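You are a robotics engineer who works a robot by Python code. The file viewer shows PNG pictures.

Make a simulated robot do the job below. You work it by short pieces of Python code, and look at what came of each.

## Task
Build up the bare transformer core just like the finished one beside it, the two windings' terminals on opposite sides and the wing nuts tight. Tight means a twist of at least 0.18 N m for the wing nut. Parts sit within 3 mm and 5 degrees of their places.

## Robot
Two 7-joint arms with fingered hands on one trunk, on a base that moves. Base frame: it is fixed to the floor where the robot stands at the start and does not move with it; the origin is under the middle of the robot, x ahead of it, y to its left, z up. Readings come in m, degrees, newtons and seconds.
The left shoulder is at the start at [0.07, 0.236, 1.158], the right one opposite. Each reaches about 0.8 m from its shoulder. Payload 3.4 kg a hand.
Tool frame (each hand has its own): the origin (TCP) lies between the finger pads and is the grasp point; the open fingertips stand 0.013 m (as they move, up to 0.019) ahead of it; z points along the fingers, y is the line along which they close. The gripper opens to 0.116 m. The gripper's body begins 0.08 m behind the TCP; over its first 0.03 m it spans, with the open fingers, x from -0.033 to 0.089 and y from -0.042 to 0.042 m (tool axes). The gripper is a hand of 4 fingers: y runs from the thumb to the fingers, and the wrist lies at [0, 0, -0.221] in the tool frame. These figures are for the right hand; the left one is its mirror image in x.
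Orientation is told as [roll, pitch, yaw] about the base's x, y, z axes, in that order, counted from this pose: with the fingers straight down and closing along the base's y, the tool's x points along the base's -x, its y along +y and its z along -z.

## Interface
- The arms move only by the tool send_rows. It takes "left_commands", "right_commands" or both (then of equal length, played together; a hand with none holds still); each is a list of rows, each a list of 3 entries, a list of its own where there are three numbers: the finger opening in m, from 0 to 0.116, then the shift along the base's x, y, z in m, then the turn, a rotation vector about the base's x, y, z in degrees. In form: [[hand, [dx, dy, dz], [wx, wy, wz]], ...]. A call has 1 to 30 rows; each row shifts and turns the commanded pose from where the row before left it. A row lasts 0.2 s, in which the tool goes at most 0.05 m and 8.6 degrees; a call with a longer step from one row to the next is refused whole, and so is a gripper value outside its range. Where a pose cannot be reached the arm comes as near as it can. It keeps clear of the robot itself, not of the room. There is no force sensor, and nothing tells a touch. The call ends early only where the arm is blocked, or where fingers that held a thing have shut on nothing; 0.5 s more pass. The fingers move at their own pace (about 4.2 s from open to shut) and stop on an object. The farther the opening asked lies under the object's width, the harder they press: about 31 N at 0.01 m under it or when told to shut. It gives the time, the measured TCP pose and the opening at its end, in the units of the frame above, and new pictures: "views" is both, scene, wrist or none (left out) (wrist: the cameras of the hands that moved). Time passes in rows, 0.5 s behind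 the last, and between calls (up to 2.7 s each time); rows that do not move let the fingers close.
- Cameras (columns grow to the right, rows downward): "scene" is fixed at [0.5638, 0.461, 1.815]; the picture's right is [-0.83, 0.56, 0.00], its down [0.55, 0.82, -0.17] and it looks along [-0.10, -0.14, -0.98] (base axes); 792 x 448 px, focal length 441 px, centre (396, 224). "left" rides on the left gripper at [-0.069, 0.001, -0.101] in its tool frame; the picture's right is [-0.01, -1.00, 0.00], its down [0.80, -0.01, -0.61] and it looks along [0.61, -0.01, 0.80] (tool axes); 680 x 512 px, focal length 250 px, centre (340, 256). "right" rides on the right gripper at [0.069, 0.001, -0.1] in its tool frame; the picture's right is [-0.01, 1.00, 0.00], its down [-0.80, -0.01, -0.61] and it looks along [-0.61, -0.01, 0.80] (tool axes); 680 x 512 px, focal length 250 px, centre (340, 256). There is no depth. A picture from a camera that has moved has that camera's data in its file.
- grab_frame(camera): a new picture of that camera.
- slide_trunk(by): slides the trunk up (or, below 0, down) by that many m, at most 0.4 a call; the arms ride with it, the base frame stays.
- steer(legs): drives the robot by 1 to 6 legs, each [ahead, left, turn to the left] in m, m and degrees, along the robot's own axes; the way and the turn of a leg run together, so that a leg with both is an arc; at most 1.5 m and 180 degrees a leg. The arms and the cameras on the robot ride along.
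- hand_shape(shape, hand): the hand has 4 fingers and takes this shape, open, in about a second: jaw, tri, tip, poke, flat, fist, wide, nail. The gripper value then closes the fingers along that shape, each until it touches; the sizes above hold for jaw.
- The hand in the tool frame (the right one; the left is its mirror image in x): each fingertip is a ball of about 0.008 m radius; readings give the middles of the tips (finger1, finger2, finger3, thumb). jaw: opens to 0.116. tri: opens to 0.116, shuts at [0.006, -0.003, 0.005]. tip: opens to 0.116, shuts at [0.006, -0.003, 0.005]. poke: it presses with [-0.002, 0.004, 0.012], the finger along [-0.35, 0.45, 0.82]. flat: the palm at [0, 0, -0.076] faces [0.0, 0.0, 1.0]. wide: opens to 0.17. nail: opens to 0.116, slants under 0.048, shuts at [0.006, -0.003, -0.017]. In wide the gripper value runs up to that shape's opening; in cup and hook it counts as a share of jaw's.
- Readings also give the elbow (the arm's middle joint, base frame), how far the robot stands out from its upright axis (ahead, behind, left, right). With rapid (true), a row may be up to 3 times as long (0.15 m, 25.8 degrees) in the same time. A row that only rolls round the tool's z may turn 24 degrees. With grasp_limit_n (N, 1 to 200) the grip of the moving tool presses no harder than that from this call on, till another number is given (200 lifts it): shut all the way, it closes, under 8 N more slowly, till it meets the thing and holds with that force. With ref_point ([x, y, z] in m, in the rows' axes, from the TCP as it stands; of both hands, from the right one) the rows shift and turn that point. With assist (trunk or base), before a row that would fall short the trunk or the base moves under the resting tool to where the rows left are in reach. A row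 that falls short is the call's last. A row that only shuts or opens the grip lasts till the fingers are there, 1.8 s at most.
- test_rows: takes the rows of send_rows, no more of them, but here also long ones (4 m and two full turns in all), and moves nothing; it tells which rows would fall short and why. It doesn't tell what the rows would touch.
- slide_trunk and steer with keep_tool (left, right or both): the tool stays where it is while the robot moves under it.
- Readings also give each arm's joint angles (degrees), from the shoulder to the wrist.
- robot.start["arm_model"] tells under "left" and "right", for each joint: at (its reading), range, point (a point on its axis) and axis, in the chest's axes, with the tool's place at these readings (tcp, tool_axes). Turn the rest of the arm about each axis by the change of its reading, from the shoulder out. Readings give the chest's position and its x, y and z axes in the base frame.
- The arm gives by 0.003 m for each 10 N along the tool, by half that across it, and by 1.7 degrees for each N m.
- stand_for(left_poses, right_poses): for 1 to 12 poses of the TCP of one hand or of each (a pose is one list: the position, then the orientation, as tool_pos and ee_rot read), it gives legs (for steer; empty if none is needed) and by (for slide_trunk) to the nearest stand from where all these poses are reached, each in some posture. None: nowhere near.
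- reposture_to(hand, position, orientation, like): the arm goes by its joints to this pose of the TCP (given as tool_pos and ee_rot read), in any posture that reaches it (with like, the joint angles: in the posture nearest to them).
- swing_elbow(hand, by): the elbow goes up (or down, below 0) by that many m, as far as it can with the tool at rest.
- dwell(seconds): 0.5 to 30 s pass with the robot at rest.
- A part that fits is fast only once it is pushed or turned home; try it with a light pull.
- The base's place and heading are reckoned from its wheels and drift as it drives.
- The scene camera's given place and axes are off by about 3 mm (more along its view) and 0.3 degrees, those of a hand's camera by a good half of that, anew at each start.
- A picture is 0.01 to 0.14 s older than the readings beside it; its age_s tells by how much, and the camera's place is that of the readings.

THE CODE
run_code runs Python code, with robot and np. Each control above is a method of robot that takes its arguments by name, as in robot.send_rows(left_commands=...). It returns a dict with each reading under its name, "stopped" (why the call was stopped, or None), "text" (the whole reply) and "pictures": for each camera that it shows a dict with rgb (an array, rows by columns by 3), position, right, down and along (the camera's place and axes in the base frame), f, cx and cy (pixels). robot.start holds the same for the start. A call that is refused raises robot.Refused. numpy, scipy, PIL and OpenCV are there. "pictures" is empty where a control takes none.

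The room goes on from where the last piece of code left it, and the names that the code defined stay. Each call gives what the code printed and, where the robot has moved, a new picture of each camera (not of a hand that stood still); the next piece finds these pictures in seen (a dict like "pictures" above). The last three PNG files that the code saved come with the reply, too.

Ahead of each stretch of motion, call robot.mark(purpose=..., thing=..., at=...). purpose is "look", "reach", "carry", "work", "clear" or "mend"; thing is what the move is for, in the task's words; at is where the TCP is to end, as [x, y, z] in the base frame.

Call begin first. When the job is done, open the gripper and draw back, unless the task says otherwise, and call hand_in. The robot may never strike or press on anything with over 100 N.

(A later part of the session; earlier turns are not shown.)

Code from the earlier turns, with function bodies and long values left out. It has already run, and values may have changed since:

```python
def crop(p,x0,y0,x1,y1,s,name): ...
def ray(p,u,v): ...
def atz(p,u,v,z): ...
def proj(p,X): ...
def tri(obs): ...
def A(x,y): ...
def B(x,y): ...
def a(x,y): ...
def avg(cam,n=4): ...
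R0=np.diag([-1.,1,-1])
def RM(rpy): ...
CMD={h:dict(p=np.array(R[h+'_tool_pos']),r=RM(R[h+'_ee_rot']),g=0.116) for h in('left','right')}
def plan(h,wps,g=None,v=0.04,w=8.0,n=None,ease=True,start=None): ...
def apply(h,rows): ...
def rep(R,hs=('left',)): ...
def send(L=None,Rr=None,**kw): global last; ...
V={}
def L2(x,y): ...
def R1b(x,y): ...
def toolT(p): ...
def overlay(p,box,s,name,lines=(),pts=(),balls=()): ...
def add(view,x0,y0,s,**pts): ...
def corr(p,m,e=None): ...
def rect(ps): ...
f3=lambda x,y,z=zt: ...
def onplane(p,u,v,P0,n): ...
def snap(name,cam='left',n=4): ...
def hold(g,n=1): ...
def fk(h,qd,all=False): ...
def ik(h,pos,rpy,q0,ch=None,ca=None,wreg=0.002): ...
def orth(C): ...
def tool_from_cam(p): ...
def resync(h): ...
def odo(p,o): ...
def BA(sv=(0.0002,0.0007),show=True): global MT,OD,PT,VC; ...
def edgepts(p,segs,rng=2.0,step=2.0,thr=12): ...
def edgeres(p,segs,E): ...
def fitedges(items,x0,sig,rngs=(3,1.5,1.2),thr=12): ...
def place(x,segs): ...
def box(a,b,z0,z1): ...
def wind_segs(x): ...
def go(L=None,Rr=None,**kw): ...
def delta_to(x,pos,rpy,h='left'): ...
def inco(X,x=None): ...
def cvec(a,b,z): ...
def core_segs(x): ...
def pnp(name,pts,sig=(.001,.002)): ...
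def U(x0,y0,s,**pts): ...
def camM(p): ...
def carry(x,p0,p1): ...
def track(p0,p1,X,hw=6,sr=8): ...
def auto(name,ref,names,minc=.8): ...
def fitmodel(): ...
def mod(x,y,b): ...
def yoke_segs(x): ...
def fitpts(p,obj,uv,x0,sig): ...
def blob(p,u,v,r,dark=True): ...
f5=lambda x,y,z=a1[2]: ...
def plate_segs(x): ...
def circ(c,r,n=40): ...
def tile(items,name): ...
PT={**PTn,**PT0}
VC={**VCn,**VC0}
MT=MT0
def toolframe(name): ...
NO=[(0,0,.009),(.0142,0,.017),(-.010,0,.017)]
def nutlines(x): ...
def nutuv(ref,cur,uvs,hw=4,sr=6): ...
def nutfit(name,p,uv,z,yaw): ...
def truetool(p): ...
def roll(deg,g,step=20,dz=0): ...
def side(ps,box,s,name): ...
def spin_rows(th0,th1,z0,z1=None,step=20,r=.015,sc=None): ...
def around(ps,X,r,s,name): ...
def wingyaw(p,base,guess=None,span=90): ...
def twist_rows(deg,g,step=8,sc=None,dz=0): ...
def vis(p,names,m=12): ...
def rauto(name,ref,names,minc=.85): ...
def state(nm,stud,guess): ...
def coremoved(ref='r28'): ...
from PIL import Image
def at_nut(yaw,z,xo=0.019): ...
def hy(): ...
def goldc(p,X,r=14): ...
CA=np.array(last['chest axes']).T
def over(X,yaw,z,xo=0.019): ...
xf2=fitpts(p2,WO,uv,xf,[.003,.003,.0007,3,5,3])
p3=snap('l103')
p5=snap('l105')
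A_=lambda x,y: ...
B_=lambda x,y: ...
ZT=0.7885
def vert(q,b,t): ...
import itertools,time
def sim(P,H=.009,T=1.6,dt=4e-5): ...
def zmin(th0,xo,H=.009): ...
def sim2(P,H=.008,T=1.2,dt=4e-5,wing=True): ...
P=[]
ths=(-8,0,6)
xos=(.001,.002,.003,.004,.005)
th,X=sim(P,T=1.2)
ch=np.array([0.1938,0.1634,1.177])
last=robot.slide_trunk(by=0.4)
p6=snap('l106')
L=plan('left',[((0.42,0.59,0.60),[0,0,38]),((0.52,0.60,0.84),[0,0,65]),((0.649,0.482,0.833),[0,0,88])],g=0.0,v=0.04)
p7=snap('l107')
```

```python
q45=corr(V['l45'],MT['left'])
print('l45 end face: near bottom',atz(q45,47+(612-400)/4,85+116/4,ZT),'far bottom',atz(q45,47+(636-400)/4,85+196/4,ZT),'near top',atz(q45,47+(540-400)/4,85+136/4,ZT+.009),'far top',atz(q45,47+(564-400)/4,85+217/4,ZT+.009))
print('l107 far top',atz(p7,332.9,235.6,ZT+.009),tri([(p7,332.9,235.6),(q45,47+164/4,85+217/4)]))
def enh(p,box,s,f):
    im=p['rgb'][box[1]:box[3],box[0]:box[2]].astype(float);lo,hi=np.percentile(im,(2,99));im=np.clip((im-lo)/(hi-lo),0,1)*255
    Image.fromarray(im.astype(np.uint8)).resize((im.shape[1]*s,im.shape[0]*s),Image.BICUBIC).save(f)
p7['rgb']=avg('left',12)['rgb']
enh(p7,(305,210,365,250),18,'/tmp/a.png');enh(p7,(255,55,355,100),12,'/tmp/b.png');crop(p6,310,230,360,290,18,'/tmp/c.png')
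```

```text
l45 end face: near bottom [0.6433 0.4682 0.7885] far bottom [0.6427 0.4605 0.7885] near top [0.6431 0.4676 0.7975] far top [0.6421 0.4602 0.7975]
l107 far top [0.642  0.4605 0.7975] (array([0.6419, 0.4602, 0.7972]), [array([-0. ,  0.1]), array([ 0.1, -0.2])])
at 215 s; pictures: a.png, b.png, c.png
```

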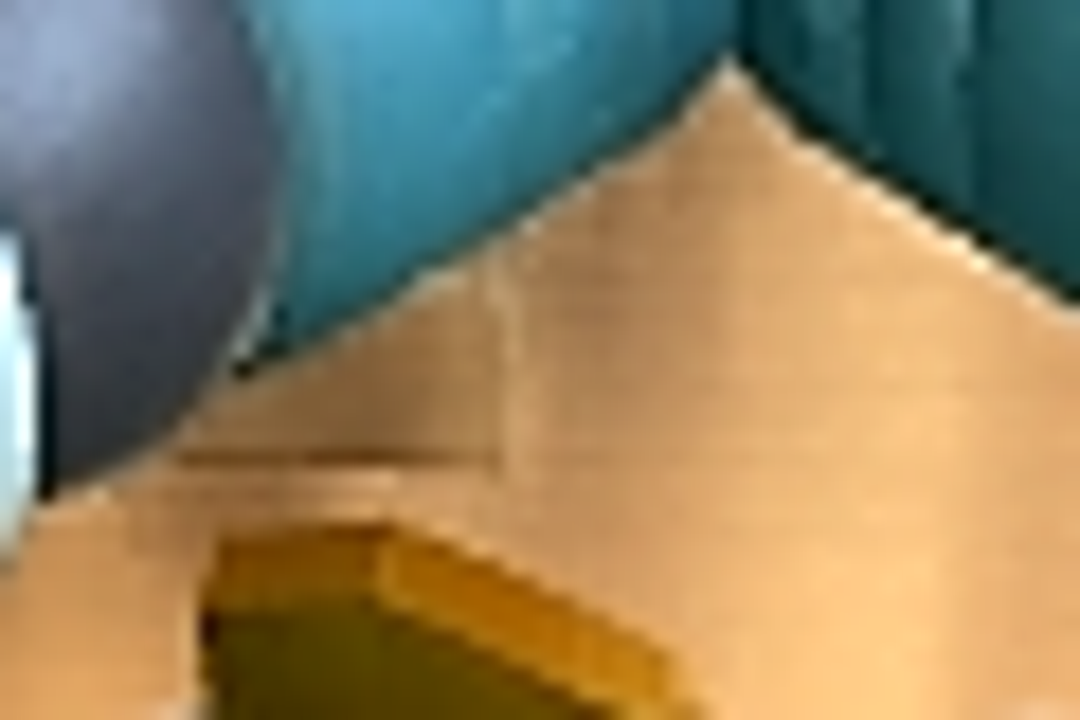

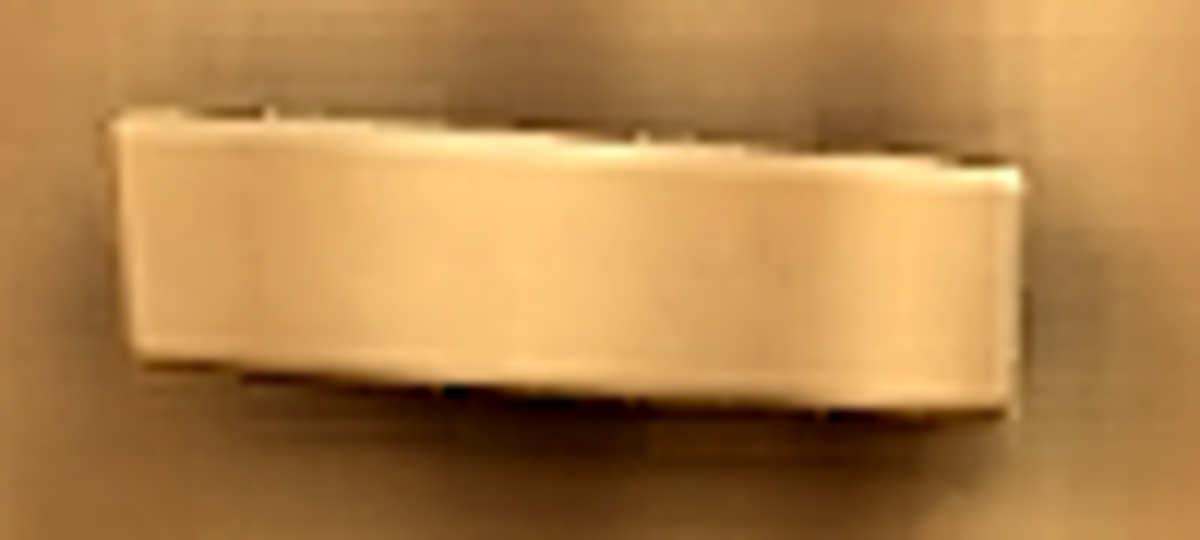

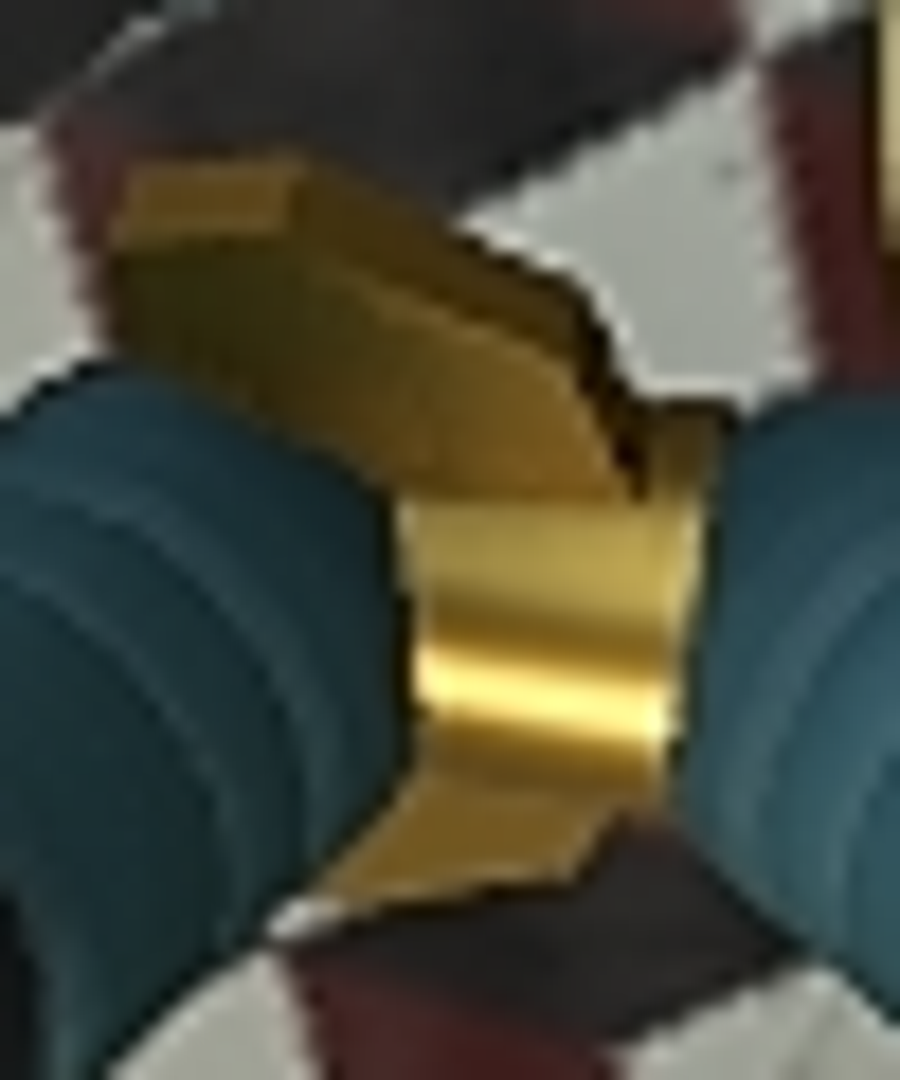

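```python
O2=[(.0142,-.0016,.017),(.0158,-.0016,.012),(.012,-.0016,.004),(.0142,.0016,.017),(.0158,.0016,.012),(.012,.0016,.004),(-.012,-.0016,.004),(0,0,0)]
uv=np.array([(112,240),(290,230),(570,368),(130,160),(303,155),(575,283),(570,880),(697,607)])/18+[310,230]
x0=carry(xf2,p3,p7);x0[2]+=0.0013
xh=fitpts(p7,O2,uv,x0,[.003,.003,.0007,5,8,6]);print(x0,xh)
t,M=truetool(p7);hub=place(xh,[(0,0,.0045)])[0];HT=M.T@(hub-t);print('hub in tool',HT)
overlay(p7,(310,230,360,290),18,'/tmp/a.png',nutlines(xh))
ZR=0.7974
for n,(x,y) in dict(ra=(112,110),rb=(1024,166),rc=(1012,413),rd=(130,362)).items(): PT[n]=atz(p7,255+x/12,55+y/12,ZR);print(n,PT[n])
e=PT['rb']-PT['ra'];print(np.linalg.norm(e),np.degrees(np.arctan2(e[1],e[0])),np.linalg.norm(PT['rb']-PT['rc']))
VC['l107']=p7
c1=atz(p7,305+508/18,210+468/18,ZR);print(c1,PT['rc']-c1,np.degrees(np.arctan2(*(PT['rc']-c1)[[1,0]])))
```

```text
res [-0.   0.4 -0.5 -0.1 -0.4 -0.5  0.5  0.5  0.2 -0.3  0.4 -0.1 -0.4 -0.3
  0.3  0.3]
[  0.6504   0.4627   0.8296 -92.9766 -13.5102  87.6804] [   0.6517    0.4623    0.83   -100.1906  -10.7228   88.173 ]
hub in tool [ 0.0189 -0.0002  0.0064]
ra [0.6161 0.5507 0.7974]
rb [0.6497 0.5479 0.7974]
rc [0.649  0.5403 0.7974]
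rd [0.6152 0.543  0.7974]
0.03369174726239478 -4.735732430574741 0.007675395103765379
[0.6422 0.4601 0.7974] [0.0068 0.0801 0.    ] 85.12624080626944
at 215 s; pictures: a.png
```

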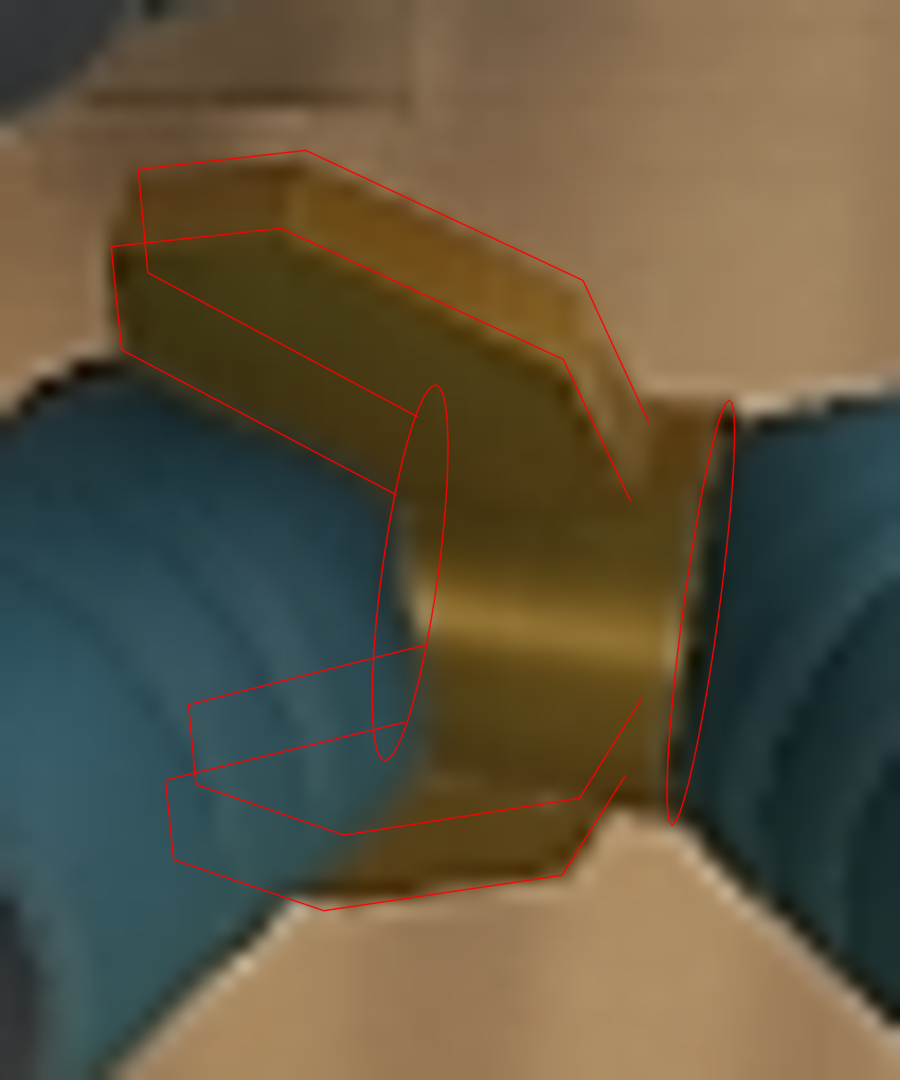

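```python
e1=np.array([np.cos(np.radians(-4.8)),np.sin(np.radians(-4.8)),0]);e2=np.array([-e1[1],e1[0],0])
E=c1+0.004*e2;HG=E+0.0032*e1+[0,0,0.0067]
Rg=RM([10,0,87.3]);bias=t-CMD['left']['p'];print(bias)
tg=HG-(Rg.as_matrix()@R0)@HT-bias+[0,0,0.002]
r=go(plan('left',[(tg,Rg)],g=0.0,v=0.008,w=4))
snap('l108');p8=auto('l108','l107',['ra','rb','rc','rd']);k=109
t8,M8=truetool(p8);d=t8+M8@HT-E;print('hub: over edge %.4f, aside %.4f, up %.4f'%(d@e1,d@e2,d[2]))
rib=[np.array([c1,c1+.008*e2,c1+.008*e2-.034*e1,c1-.034*e1,c1]),np.array([c1+.008*e2,c1+.008*e2-[0,0,.009],c1+.008*e2-[0,0,.009]-.034*e1])]
overlay(p8,(295,215,385,295),12,'/tmp/a.png',rib);enh(p8,(295,215,385,295),12,'/tmp/b.png')
```

```text
[-0.001  -0.0005  0.0027]
t 216.6 stopped None
left [0.6465, 0.4832, 0.8113] [10.1, 0.1, 87.1] open 0.0039 | cmd [0.6486 0.4832 0.8097] [10.   0.  87.3] 
  q [-39.1, 49.4, 37.1, 110.2, -118.3, 101.5, 19.5] elbow [0.394, 0.5691, 1.0339] 
  tips [[-0.0188, 0.004, 0.0037], [0.0182, 0.0112, 0.005], [0.0189, -0.0099, 0.004], [-0.0191, -0.0081, 0.0033]]
["left joints allow a turn about the tool's z of: [190.0, -160.0]"]
l108 cam in cmd frame [-0.0687  0.0017 -0.1011] [-0.0043 -1.      0.0016] [ 0.6071 -0.0014  0.7946]
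l108 corr [ 0.0004 -0.0009 -0.0004  0.0007 -0.001   0.0012] res [ 0.1 -0.1  0.   0.8  0.2 -0.6 -0.3 -0.2]
hub: over edge 0.0028, aside 0.0018, up 0.0064
at 217 s; pictures: scene, left, a.png, b.png
```

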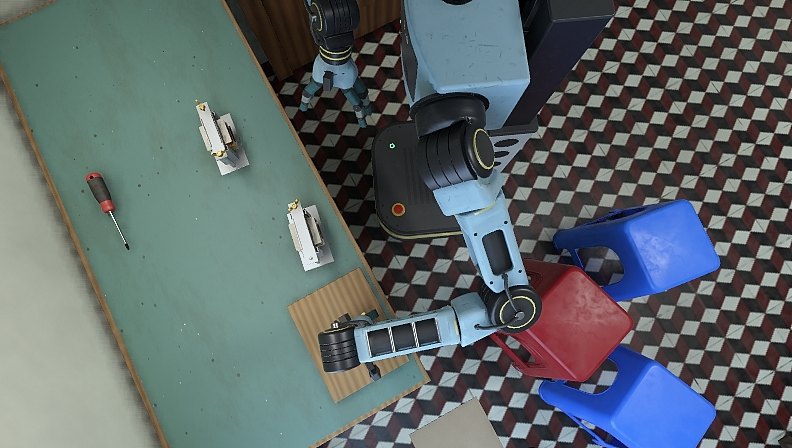

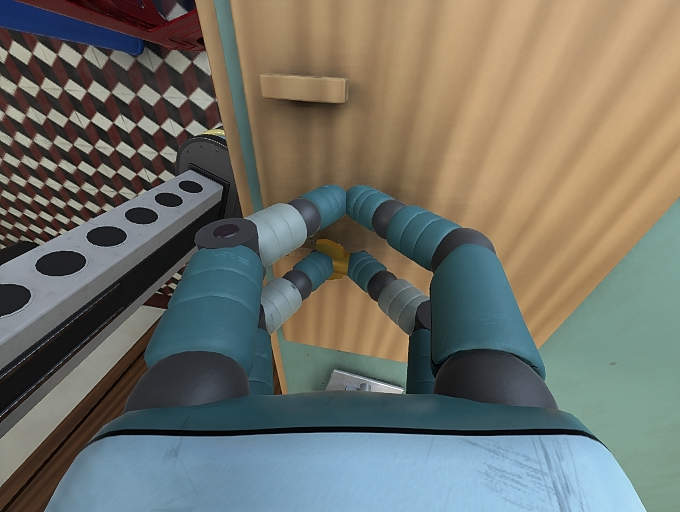

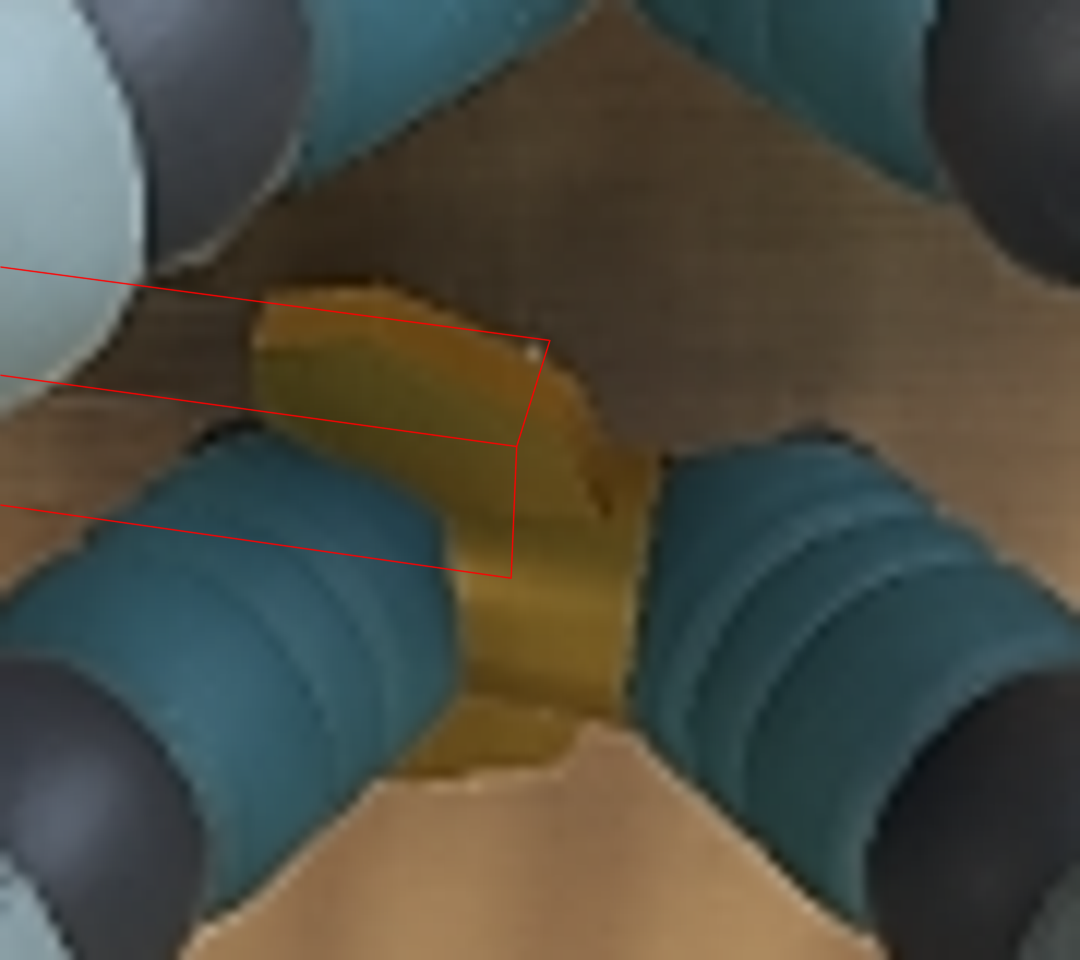

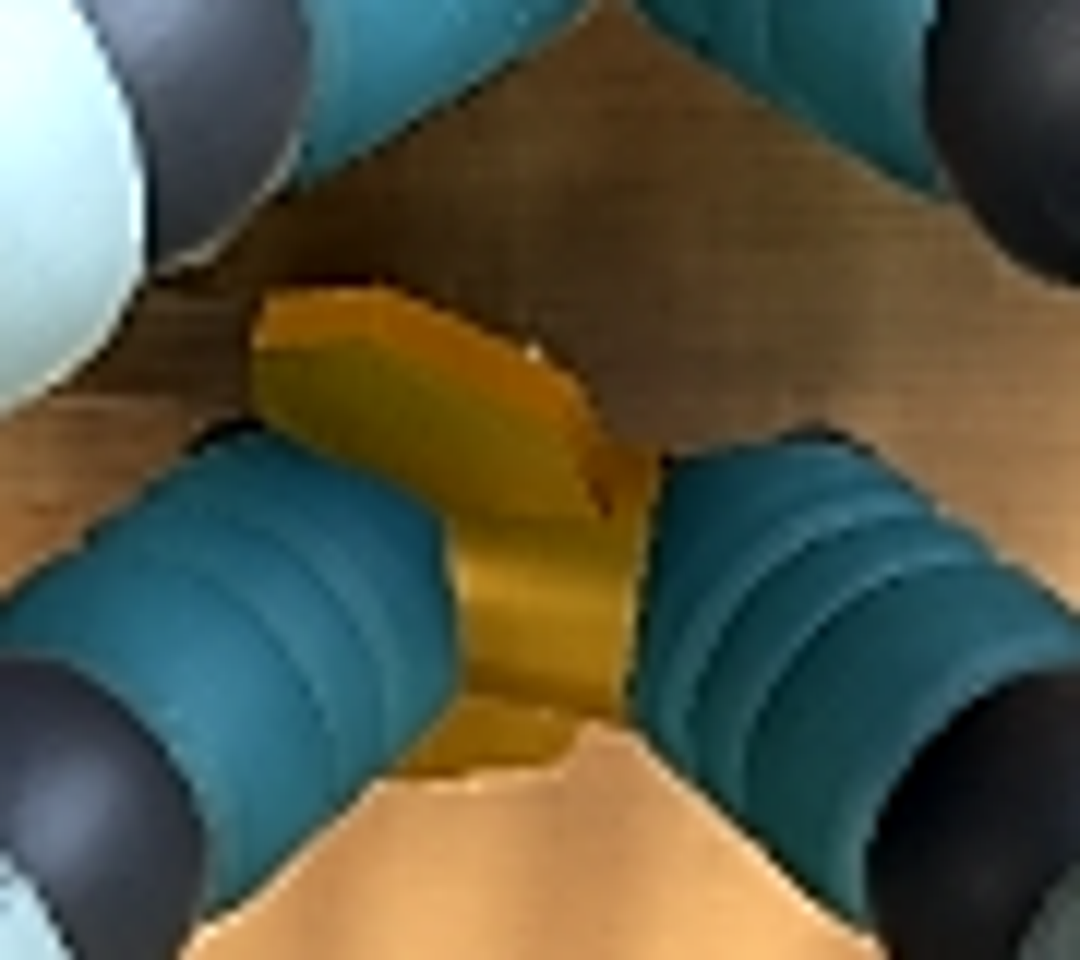

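```python
p8r=corr(V['l108'],MT['left']);p8r['rgb']=avg('left',10)['rgb']
top=np.array([PT[n] for n in('ra','rb','rc','rd','ra')])
overlay(p8r,(250,62,360,112),12,'/tmp/a.png',[top,top-[0,0,.009]]);enh(p8r,(250,62,360,112),12,'/tmp/b.png')
```

```text
at 217 s; pictures: a.png, b.png
```

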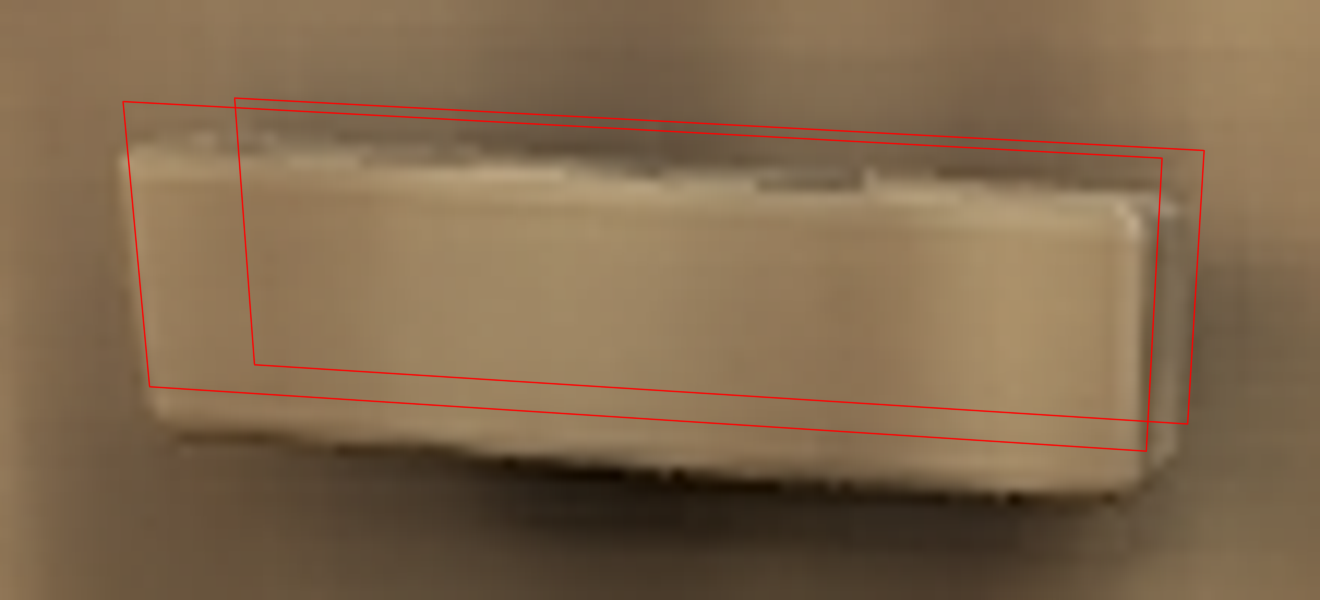

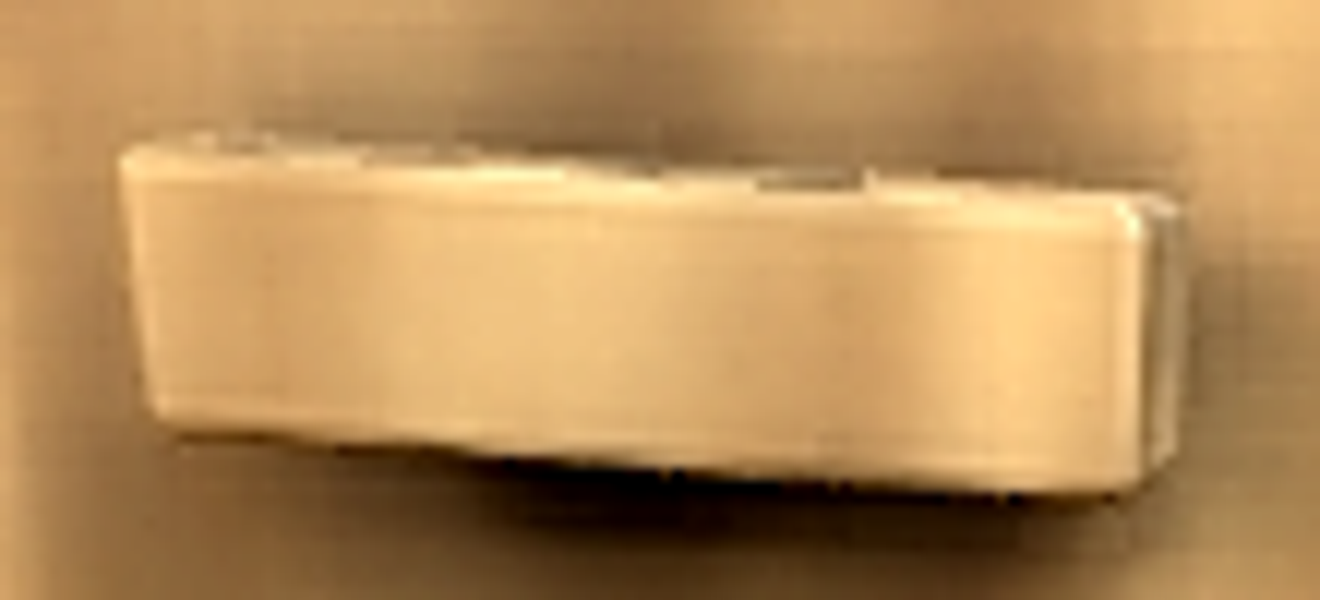

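```python
r=go([[0.0,(-0.0018*e2+0.0006*e1+[0,0,-0.0004]).tolist(),[0,0,0]]])
p9=snap('l109',n=8);k=110
VC['l108']=pnp('l108',U(250,62,12,ra=(120,146),rb=(1153,200),rc=(1141,492),rd=(150,426)))
p9=auto('l109','l108',['ra','rb','rc','rd'])
for q in (VC['l108'],p9):
    t8,M8=truetool(q);d=t8+M8@HT-E;print('hub: over edge %.4f, aside %.4f, up %.4f'%(d@e1,d@e2,d[2]))
side([p8,p9],(295,215,385,295),8,'/tmp/a.png')
```

```text
t 217.1 stopped None
left [0.6464, 0.4826, 0.8103] [10.1, 0.1, 87.1] open 0.0039 | cmd [0.649  0.4814 0.8093] [10.   0.  87.3] 
  q [-39.0, 49.4, 36.8, 110.2, -118.4, 101.3, 19.7] elbow [0.394, 0.5691, 1.0339] 
  tips [[-0.0188, 0.004, 0.0037], [0.0182, 0.0112, 0.005], [0.0189, -0.0099, 0.004], [-0.0191, -0.0081, 0.0033]]
["left joints allow a turn about the tool's z of: [190.0, -160.0]"]
l109 cam in cmd frame [-0.0694  0.0007 -0.1009] [-0.0044 -1.      0.002 ] [ 0.6073 -0.001   0.7944]
l108 corr [ 0.0002 -0.0009 -0.0005  0.0005 -0.0003  0.0006] res [ 0.1 -0.1  0.1  0.1 -0.1 -0.1 -0.1  0. ]
l109 corr [-0.001  -0.0006 -0.0002  0.0001  0.0005 -0.0016] res [-0.2  0.3 -0.1 -0.1  0.2 -0.2  0.1 -0. ]
hub: over edge 0.0028, aside 0.0018, up 0.0065
hub: over edge 0.0032, aside 0.0002, up 0.0059
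at 217 s; pictures: scene, a.png
```

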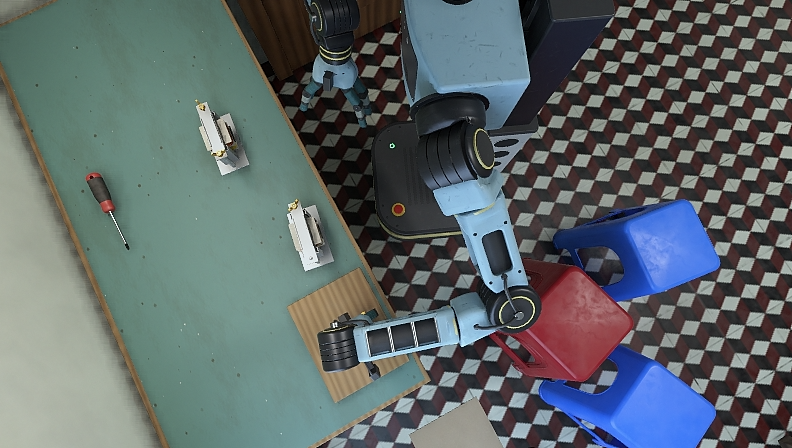

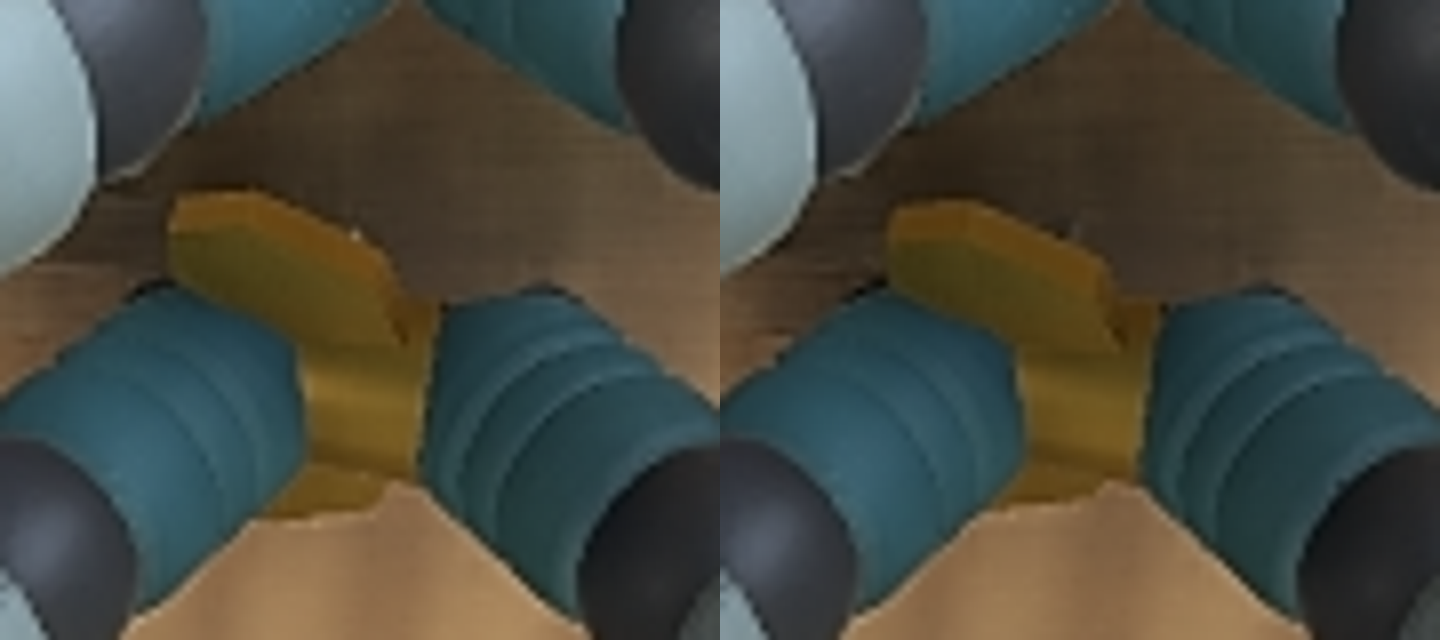

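```python
r=go(hold(0.030,1))
p10=snap('l110');k=111
crop(p10,295,205,395,295,10,'/tmp/a.png')
```

```text
t 218.3 stopped None
left [0.6469, 0.4825, 0.8104] [10.1, 0.1, 87.1] open 0.0315 | cmd [0.649  0.4814 0.8093] [10.   0.  87.3] 
  q [-38.9, 49.5, 36.7, 110.2, -118.4, 101.3, 19.7] elbow [0.394, 0.5691, 1.0339] 
  tips [[-0.0185, 0.0242, 0.0044], [0.0192, 0.0226, 0.0049], [0.0186, -0.0226, 0.0052], [-0.0192, -0.0242, 0.0046]]
["left joints allow a turn about the tool's z of: [190.0, -160.0]"]
l110 cam in cmd frame [-0.0694  0.0006 -0.1009] [-0.0044 -1.      0.0019] [ 0.6074 -0.0011  0.7944]
at 218 s; pictures: scene, left, a.png
```

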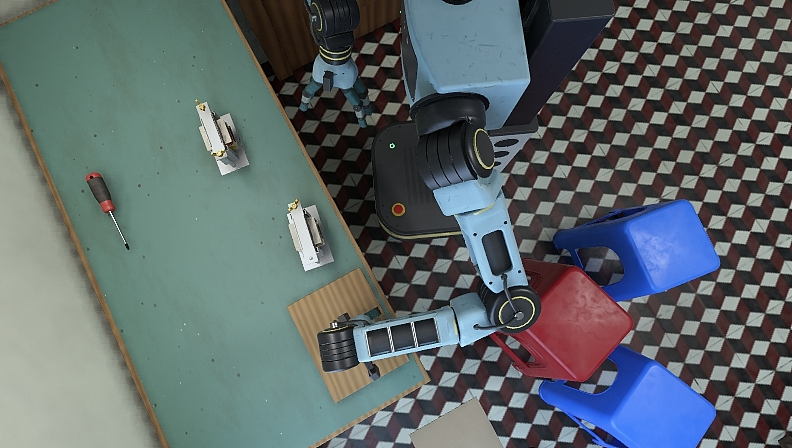

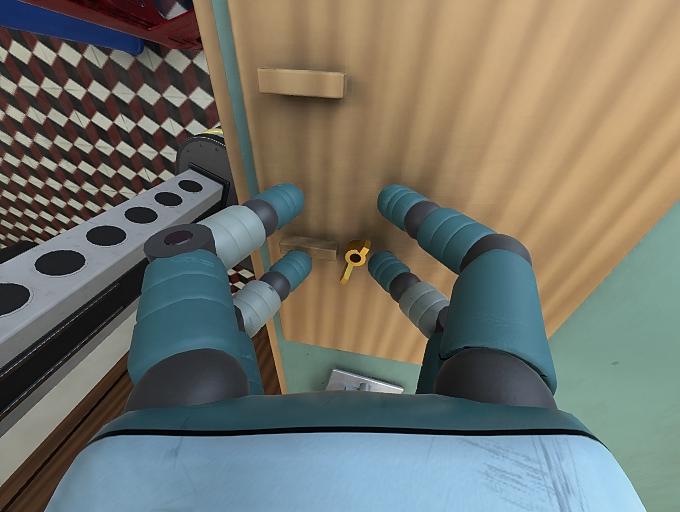

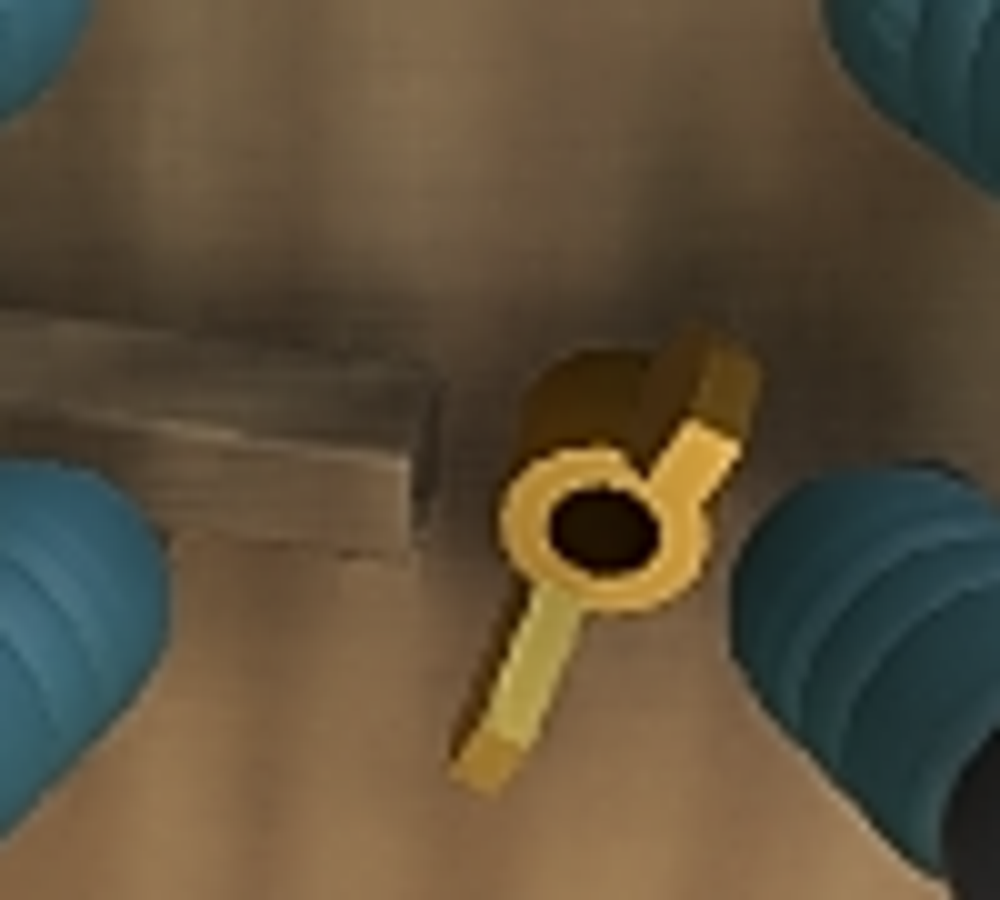

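```python
p10=auto('l110','l108',['ra','rb','rc','rd'])
uv=np.array([(604,530),(715,430),(508,738),(470,786)])/10+[295,205]
xn=fitpts(p10,NO+[(-.0142,0,.017)],uv,[0.653,0.463,ZT,0,0,65],[.01,.01,.0003,.5,.5,20]);print(xn)
d=xn[:3]-E;print(d@e1,d@e2)
for x,y in((411,455),(411,558)):
    d=atz(p10,295+x/10,205+y/10,ZR)-E;print('rib corner',d@e1,d@e2)
t,M=truetool(p10);print(t,t-CMD['left']['p'])
for f in last['left_fingertips']:
    d=t+M@f-xn[:3];print(np.round([d@e1,d@e2,d[2]],4))
overlay(p10,(295,205,395,295),10,'/tmp/a.png',nutlines(xn)+rib)
```

```text
l110 corr [-0.0007 -0.0005 -0.0003  0.0001  0.0003 -0.0009] res [ 0.   0.2 -0.1 -0.2  0.1 -0.  -0.   0. ]
 res [ 0.   0.1 -0.2  0.4 -0.2 -0.2  0.4 -0.4]
[ 0.6534  0.4636  0.7887  0.0411  0.7035 62.5425]
0.010901405192415446 0.0003605135385227138
rib corner -0.00029447107173760607 0.003629319830552788
rib corner -5.764215693697614e-05 -0.003739482036389104
[0.6481 0.4828 0.8097] [-0.0009  0.0014  0.0004]
[-0.0321  0.0364  0.021 ]
[-0.0294 -0.0012  0.0202]
[0.015  0.0008 0.0119]
[0.0155 0.0387 0.0123]
at 218 s; pictures: a.png
```

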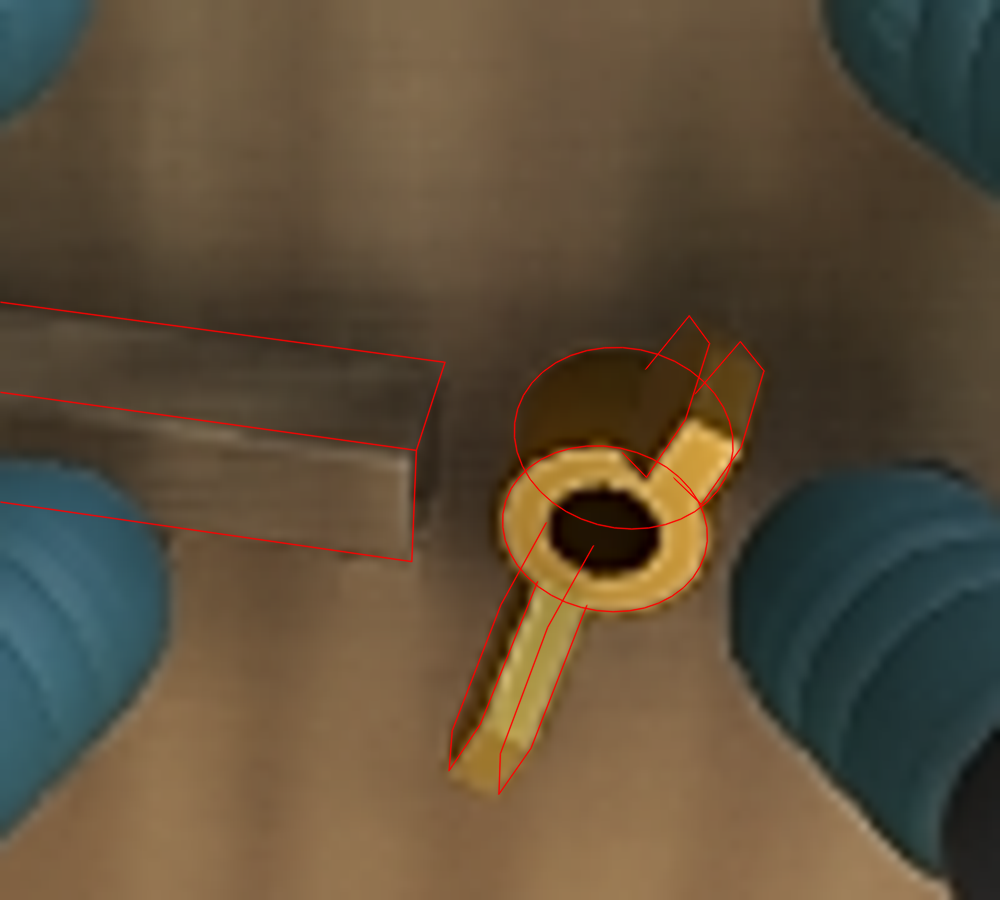

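```python
tg=over(xn,62.5,ZT+0.0162,0.0308)-[-0.0005,0.0005,0.001]
robot.mark(purpose='reach',thing='wing nut',at=tg.tolist())
mid=CMD['left']['p']+0.6*(tg-CMD['left']['p']);mid[2]=CMD['left']['p'][2]
r=go(plan('left',[(mid,[4,0,72]),(tg,[0,0,62.5])],g=[0.030,0.018],v=0.008,w=6))
snap('l111');p11=auto('l111','l108',['rb','rc','rd']);k=112
t,M=truetool(p11);print('nut base in tool',M.T@(xn[:3]-t))
overlay(p11,(300,235,380,315),12,'/tmp/a.png',nutlines(xn));crop(p11,300,235,380,315,12,'/tmp/b.png')
```

```text
t 220.0 stopped None
left [0.6669, 0.4887, 0.804] [0.5, 0.1, 62.3] open 0.0169 | cmd [0.6681 0.4904 0.8037] [ 0.   0.  62.5] 
  q [-45.2, 48.2, 40.3, 112.7, -120.8, 90.2, -5.9] elbow [0.3763, 0.576, 1.0427] 
  tips [[-0.0188, 0.0157, 0.0048], [0.0189, 0.016, 0.0045], [0.0191, -0.0155, 0.0049], [-0.0188, -0.017, 0.0047]]
["left joints allow a turn about the tool's z of: [170.0, -210.0]"]
l111 cam in cmd frame [-0.0686 -0.0005 -0.0997] [-0.0072 -1.      0.0076] [0.6072 0.0016 0.7945]
l111 corr [-0.0008  0.0004 -0.0004 -0.0003 -0.0005 -0.0003] res [ 0.3  0.  -0.3 -0.1 -0.   0.1]
nut base in tool [ 0.0306 -0.      0.0146]
at 220 s; pictures: scene, left, a.png, b.png
```

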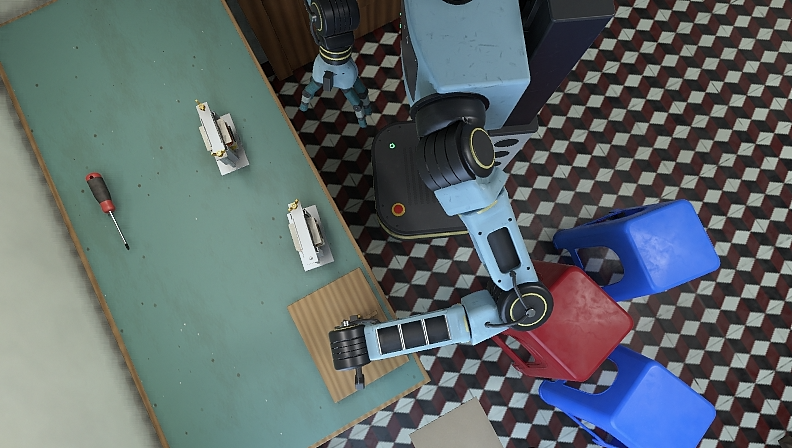

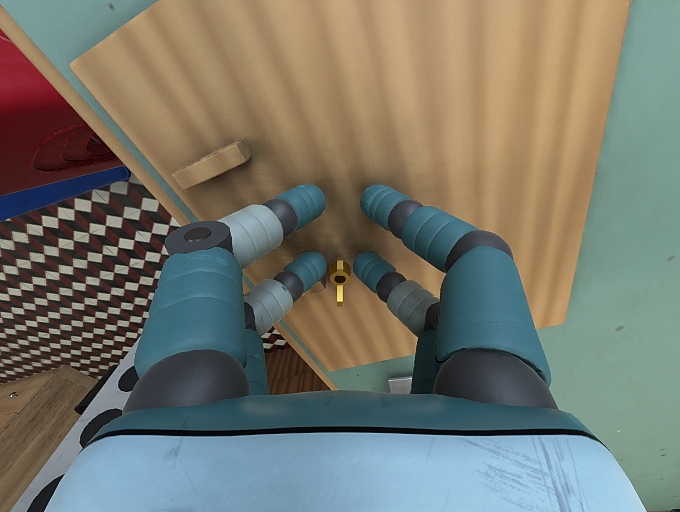

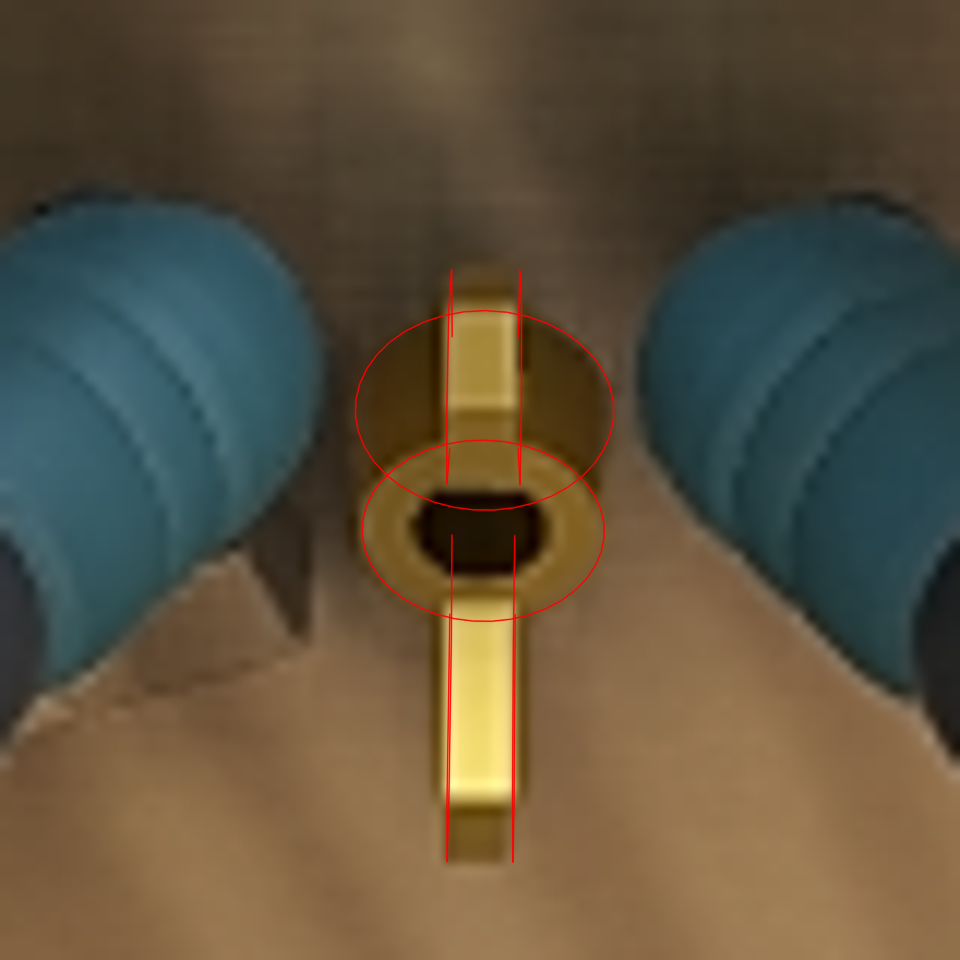

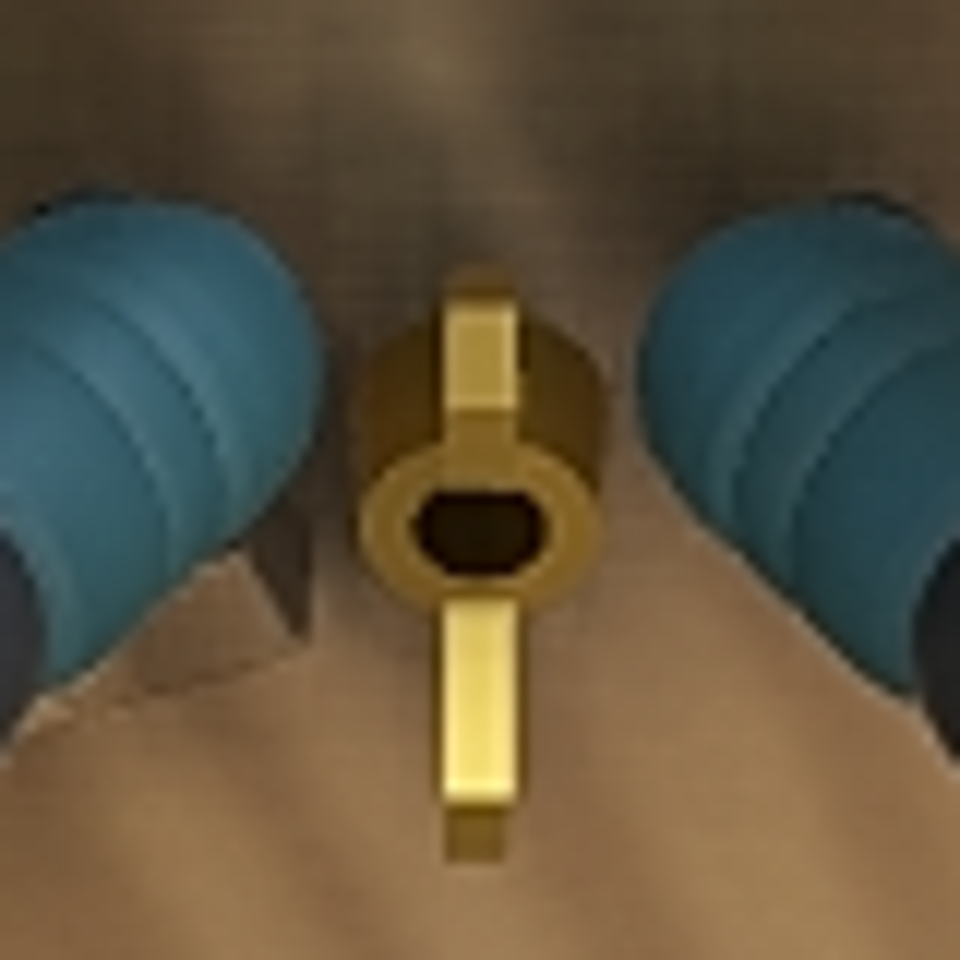

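```python
r=go([[0.018,[0.0002,0.0003,0.0012],[0,0,0]]]+hold(0.0,2),grasp_limit_n=7)
snap('l112',n=8);p12=auto('l112','l111',['rb','rc','rd']);k=113
t,M=truetool(p12);print('nut base in tool if unmoved',M.T@(xn[:3]-t))
overlay(p12,(300,235,380,315),12,'/tmp/a.png',nutlines(xn));crop(p12,300,235,380,315,12,'/tmp/b.png')
```

```text
t 221.4 stopped None
left [0.6668, 0.4881, 0.8049] [-0.1, 0.2, 62.4] open 0.0006 | cmd [0.6683 0.4907 0.8049] [ 0.   0.  62.5] 
  q [-45.4, 47.7, 40.9, 113.0, -120.7, 90.0, -6.2] elbow [0.3736, 0.5787, 1.0424] 
  tips [[-0.0198, 0.0059, 0.0036], [0.0188, 0.007, 0.0048], [0.0192, -0.0081, 0.0054], [-0.0189, -0.0074, 0.0045]]
["left joints allow a turn about the tool's z of: [170.0, -200.0]"]
l112 cam in cmd frame [-0.0684  0.0007 -0.0992] [-0.0061 -1.0001 -0.0009] [ 0.6089 -0.0045  0.7932]
l112 corr [-0.0001  0.0006 -0.001  -0.0002 -0.0006 -0.0002] res [-0.   0.   0.2 -0.1 -0.2  0.1]
nut base in tool if unmoved [0.0307 0.0003 0.0162]
at 221 s; pictures: scene, left, a.png, b.png
```

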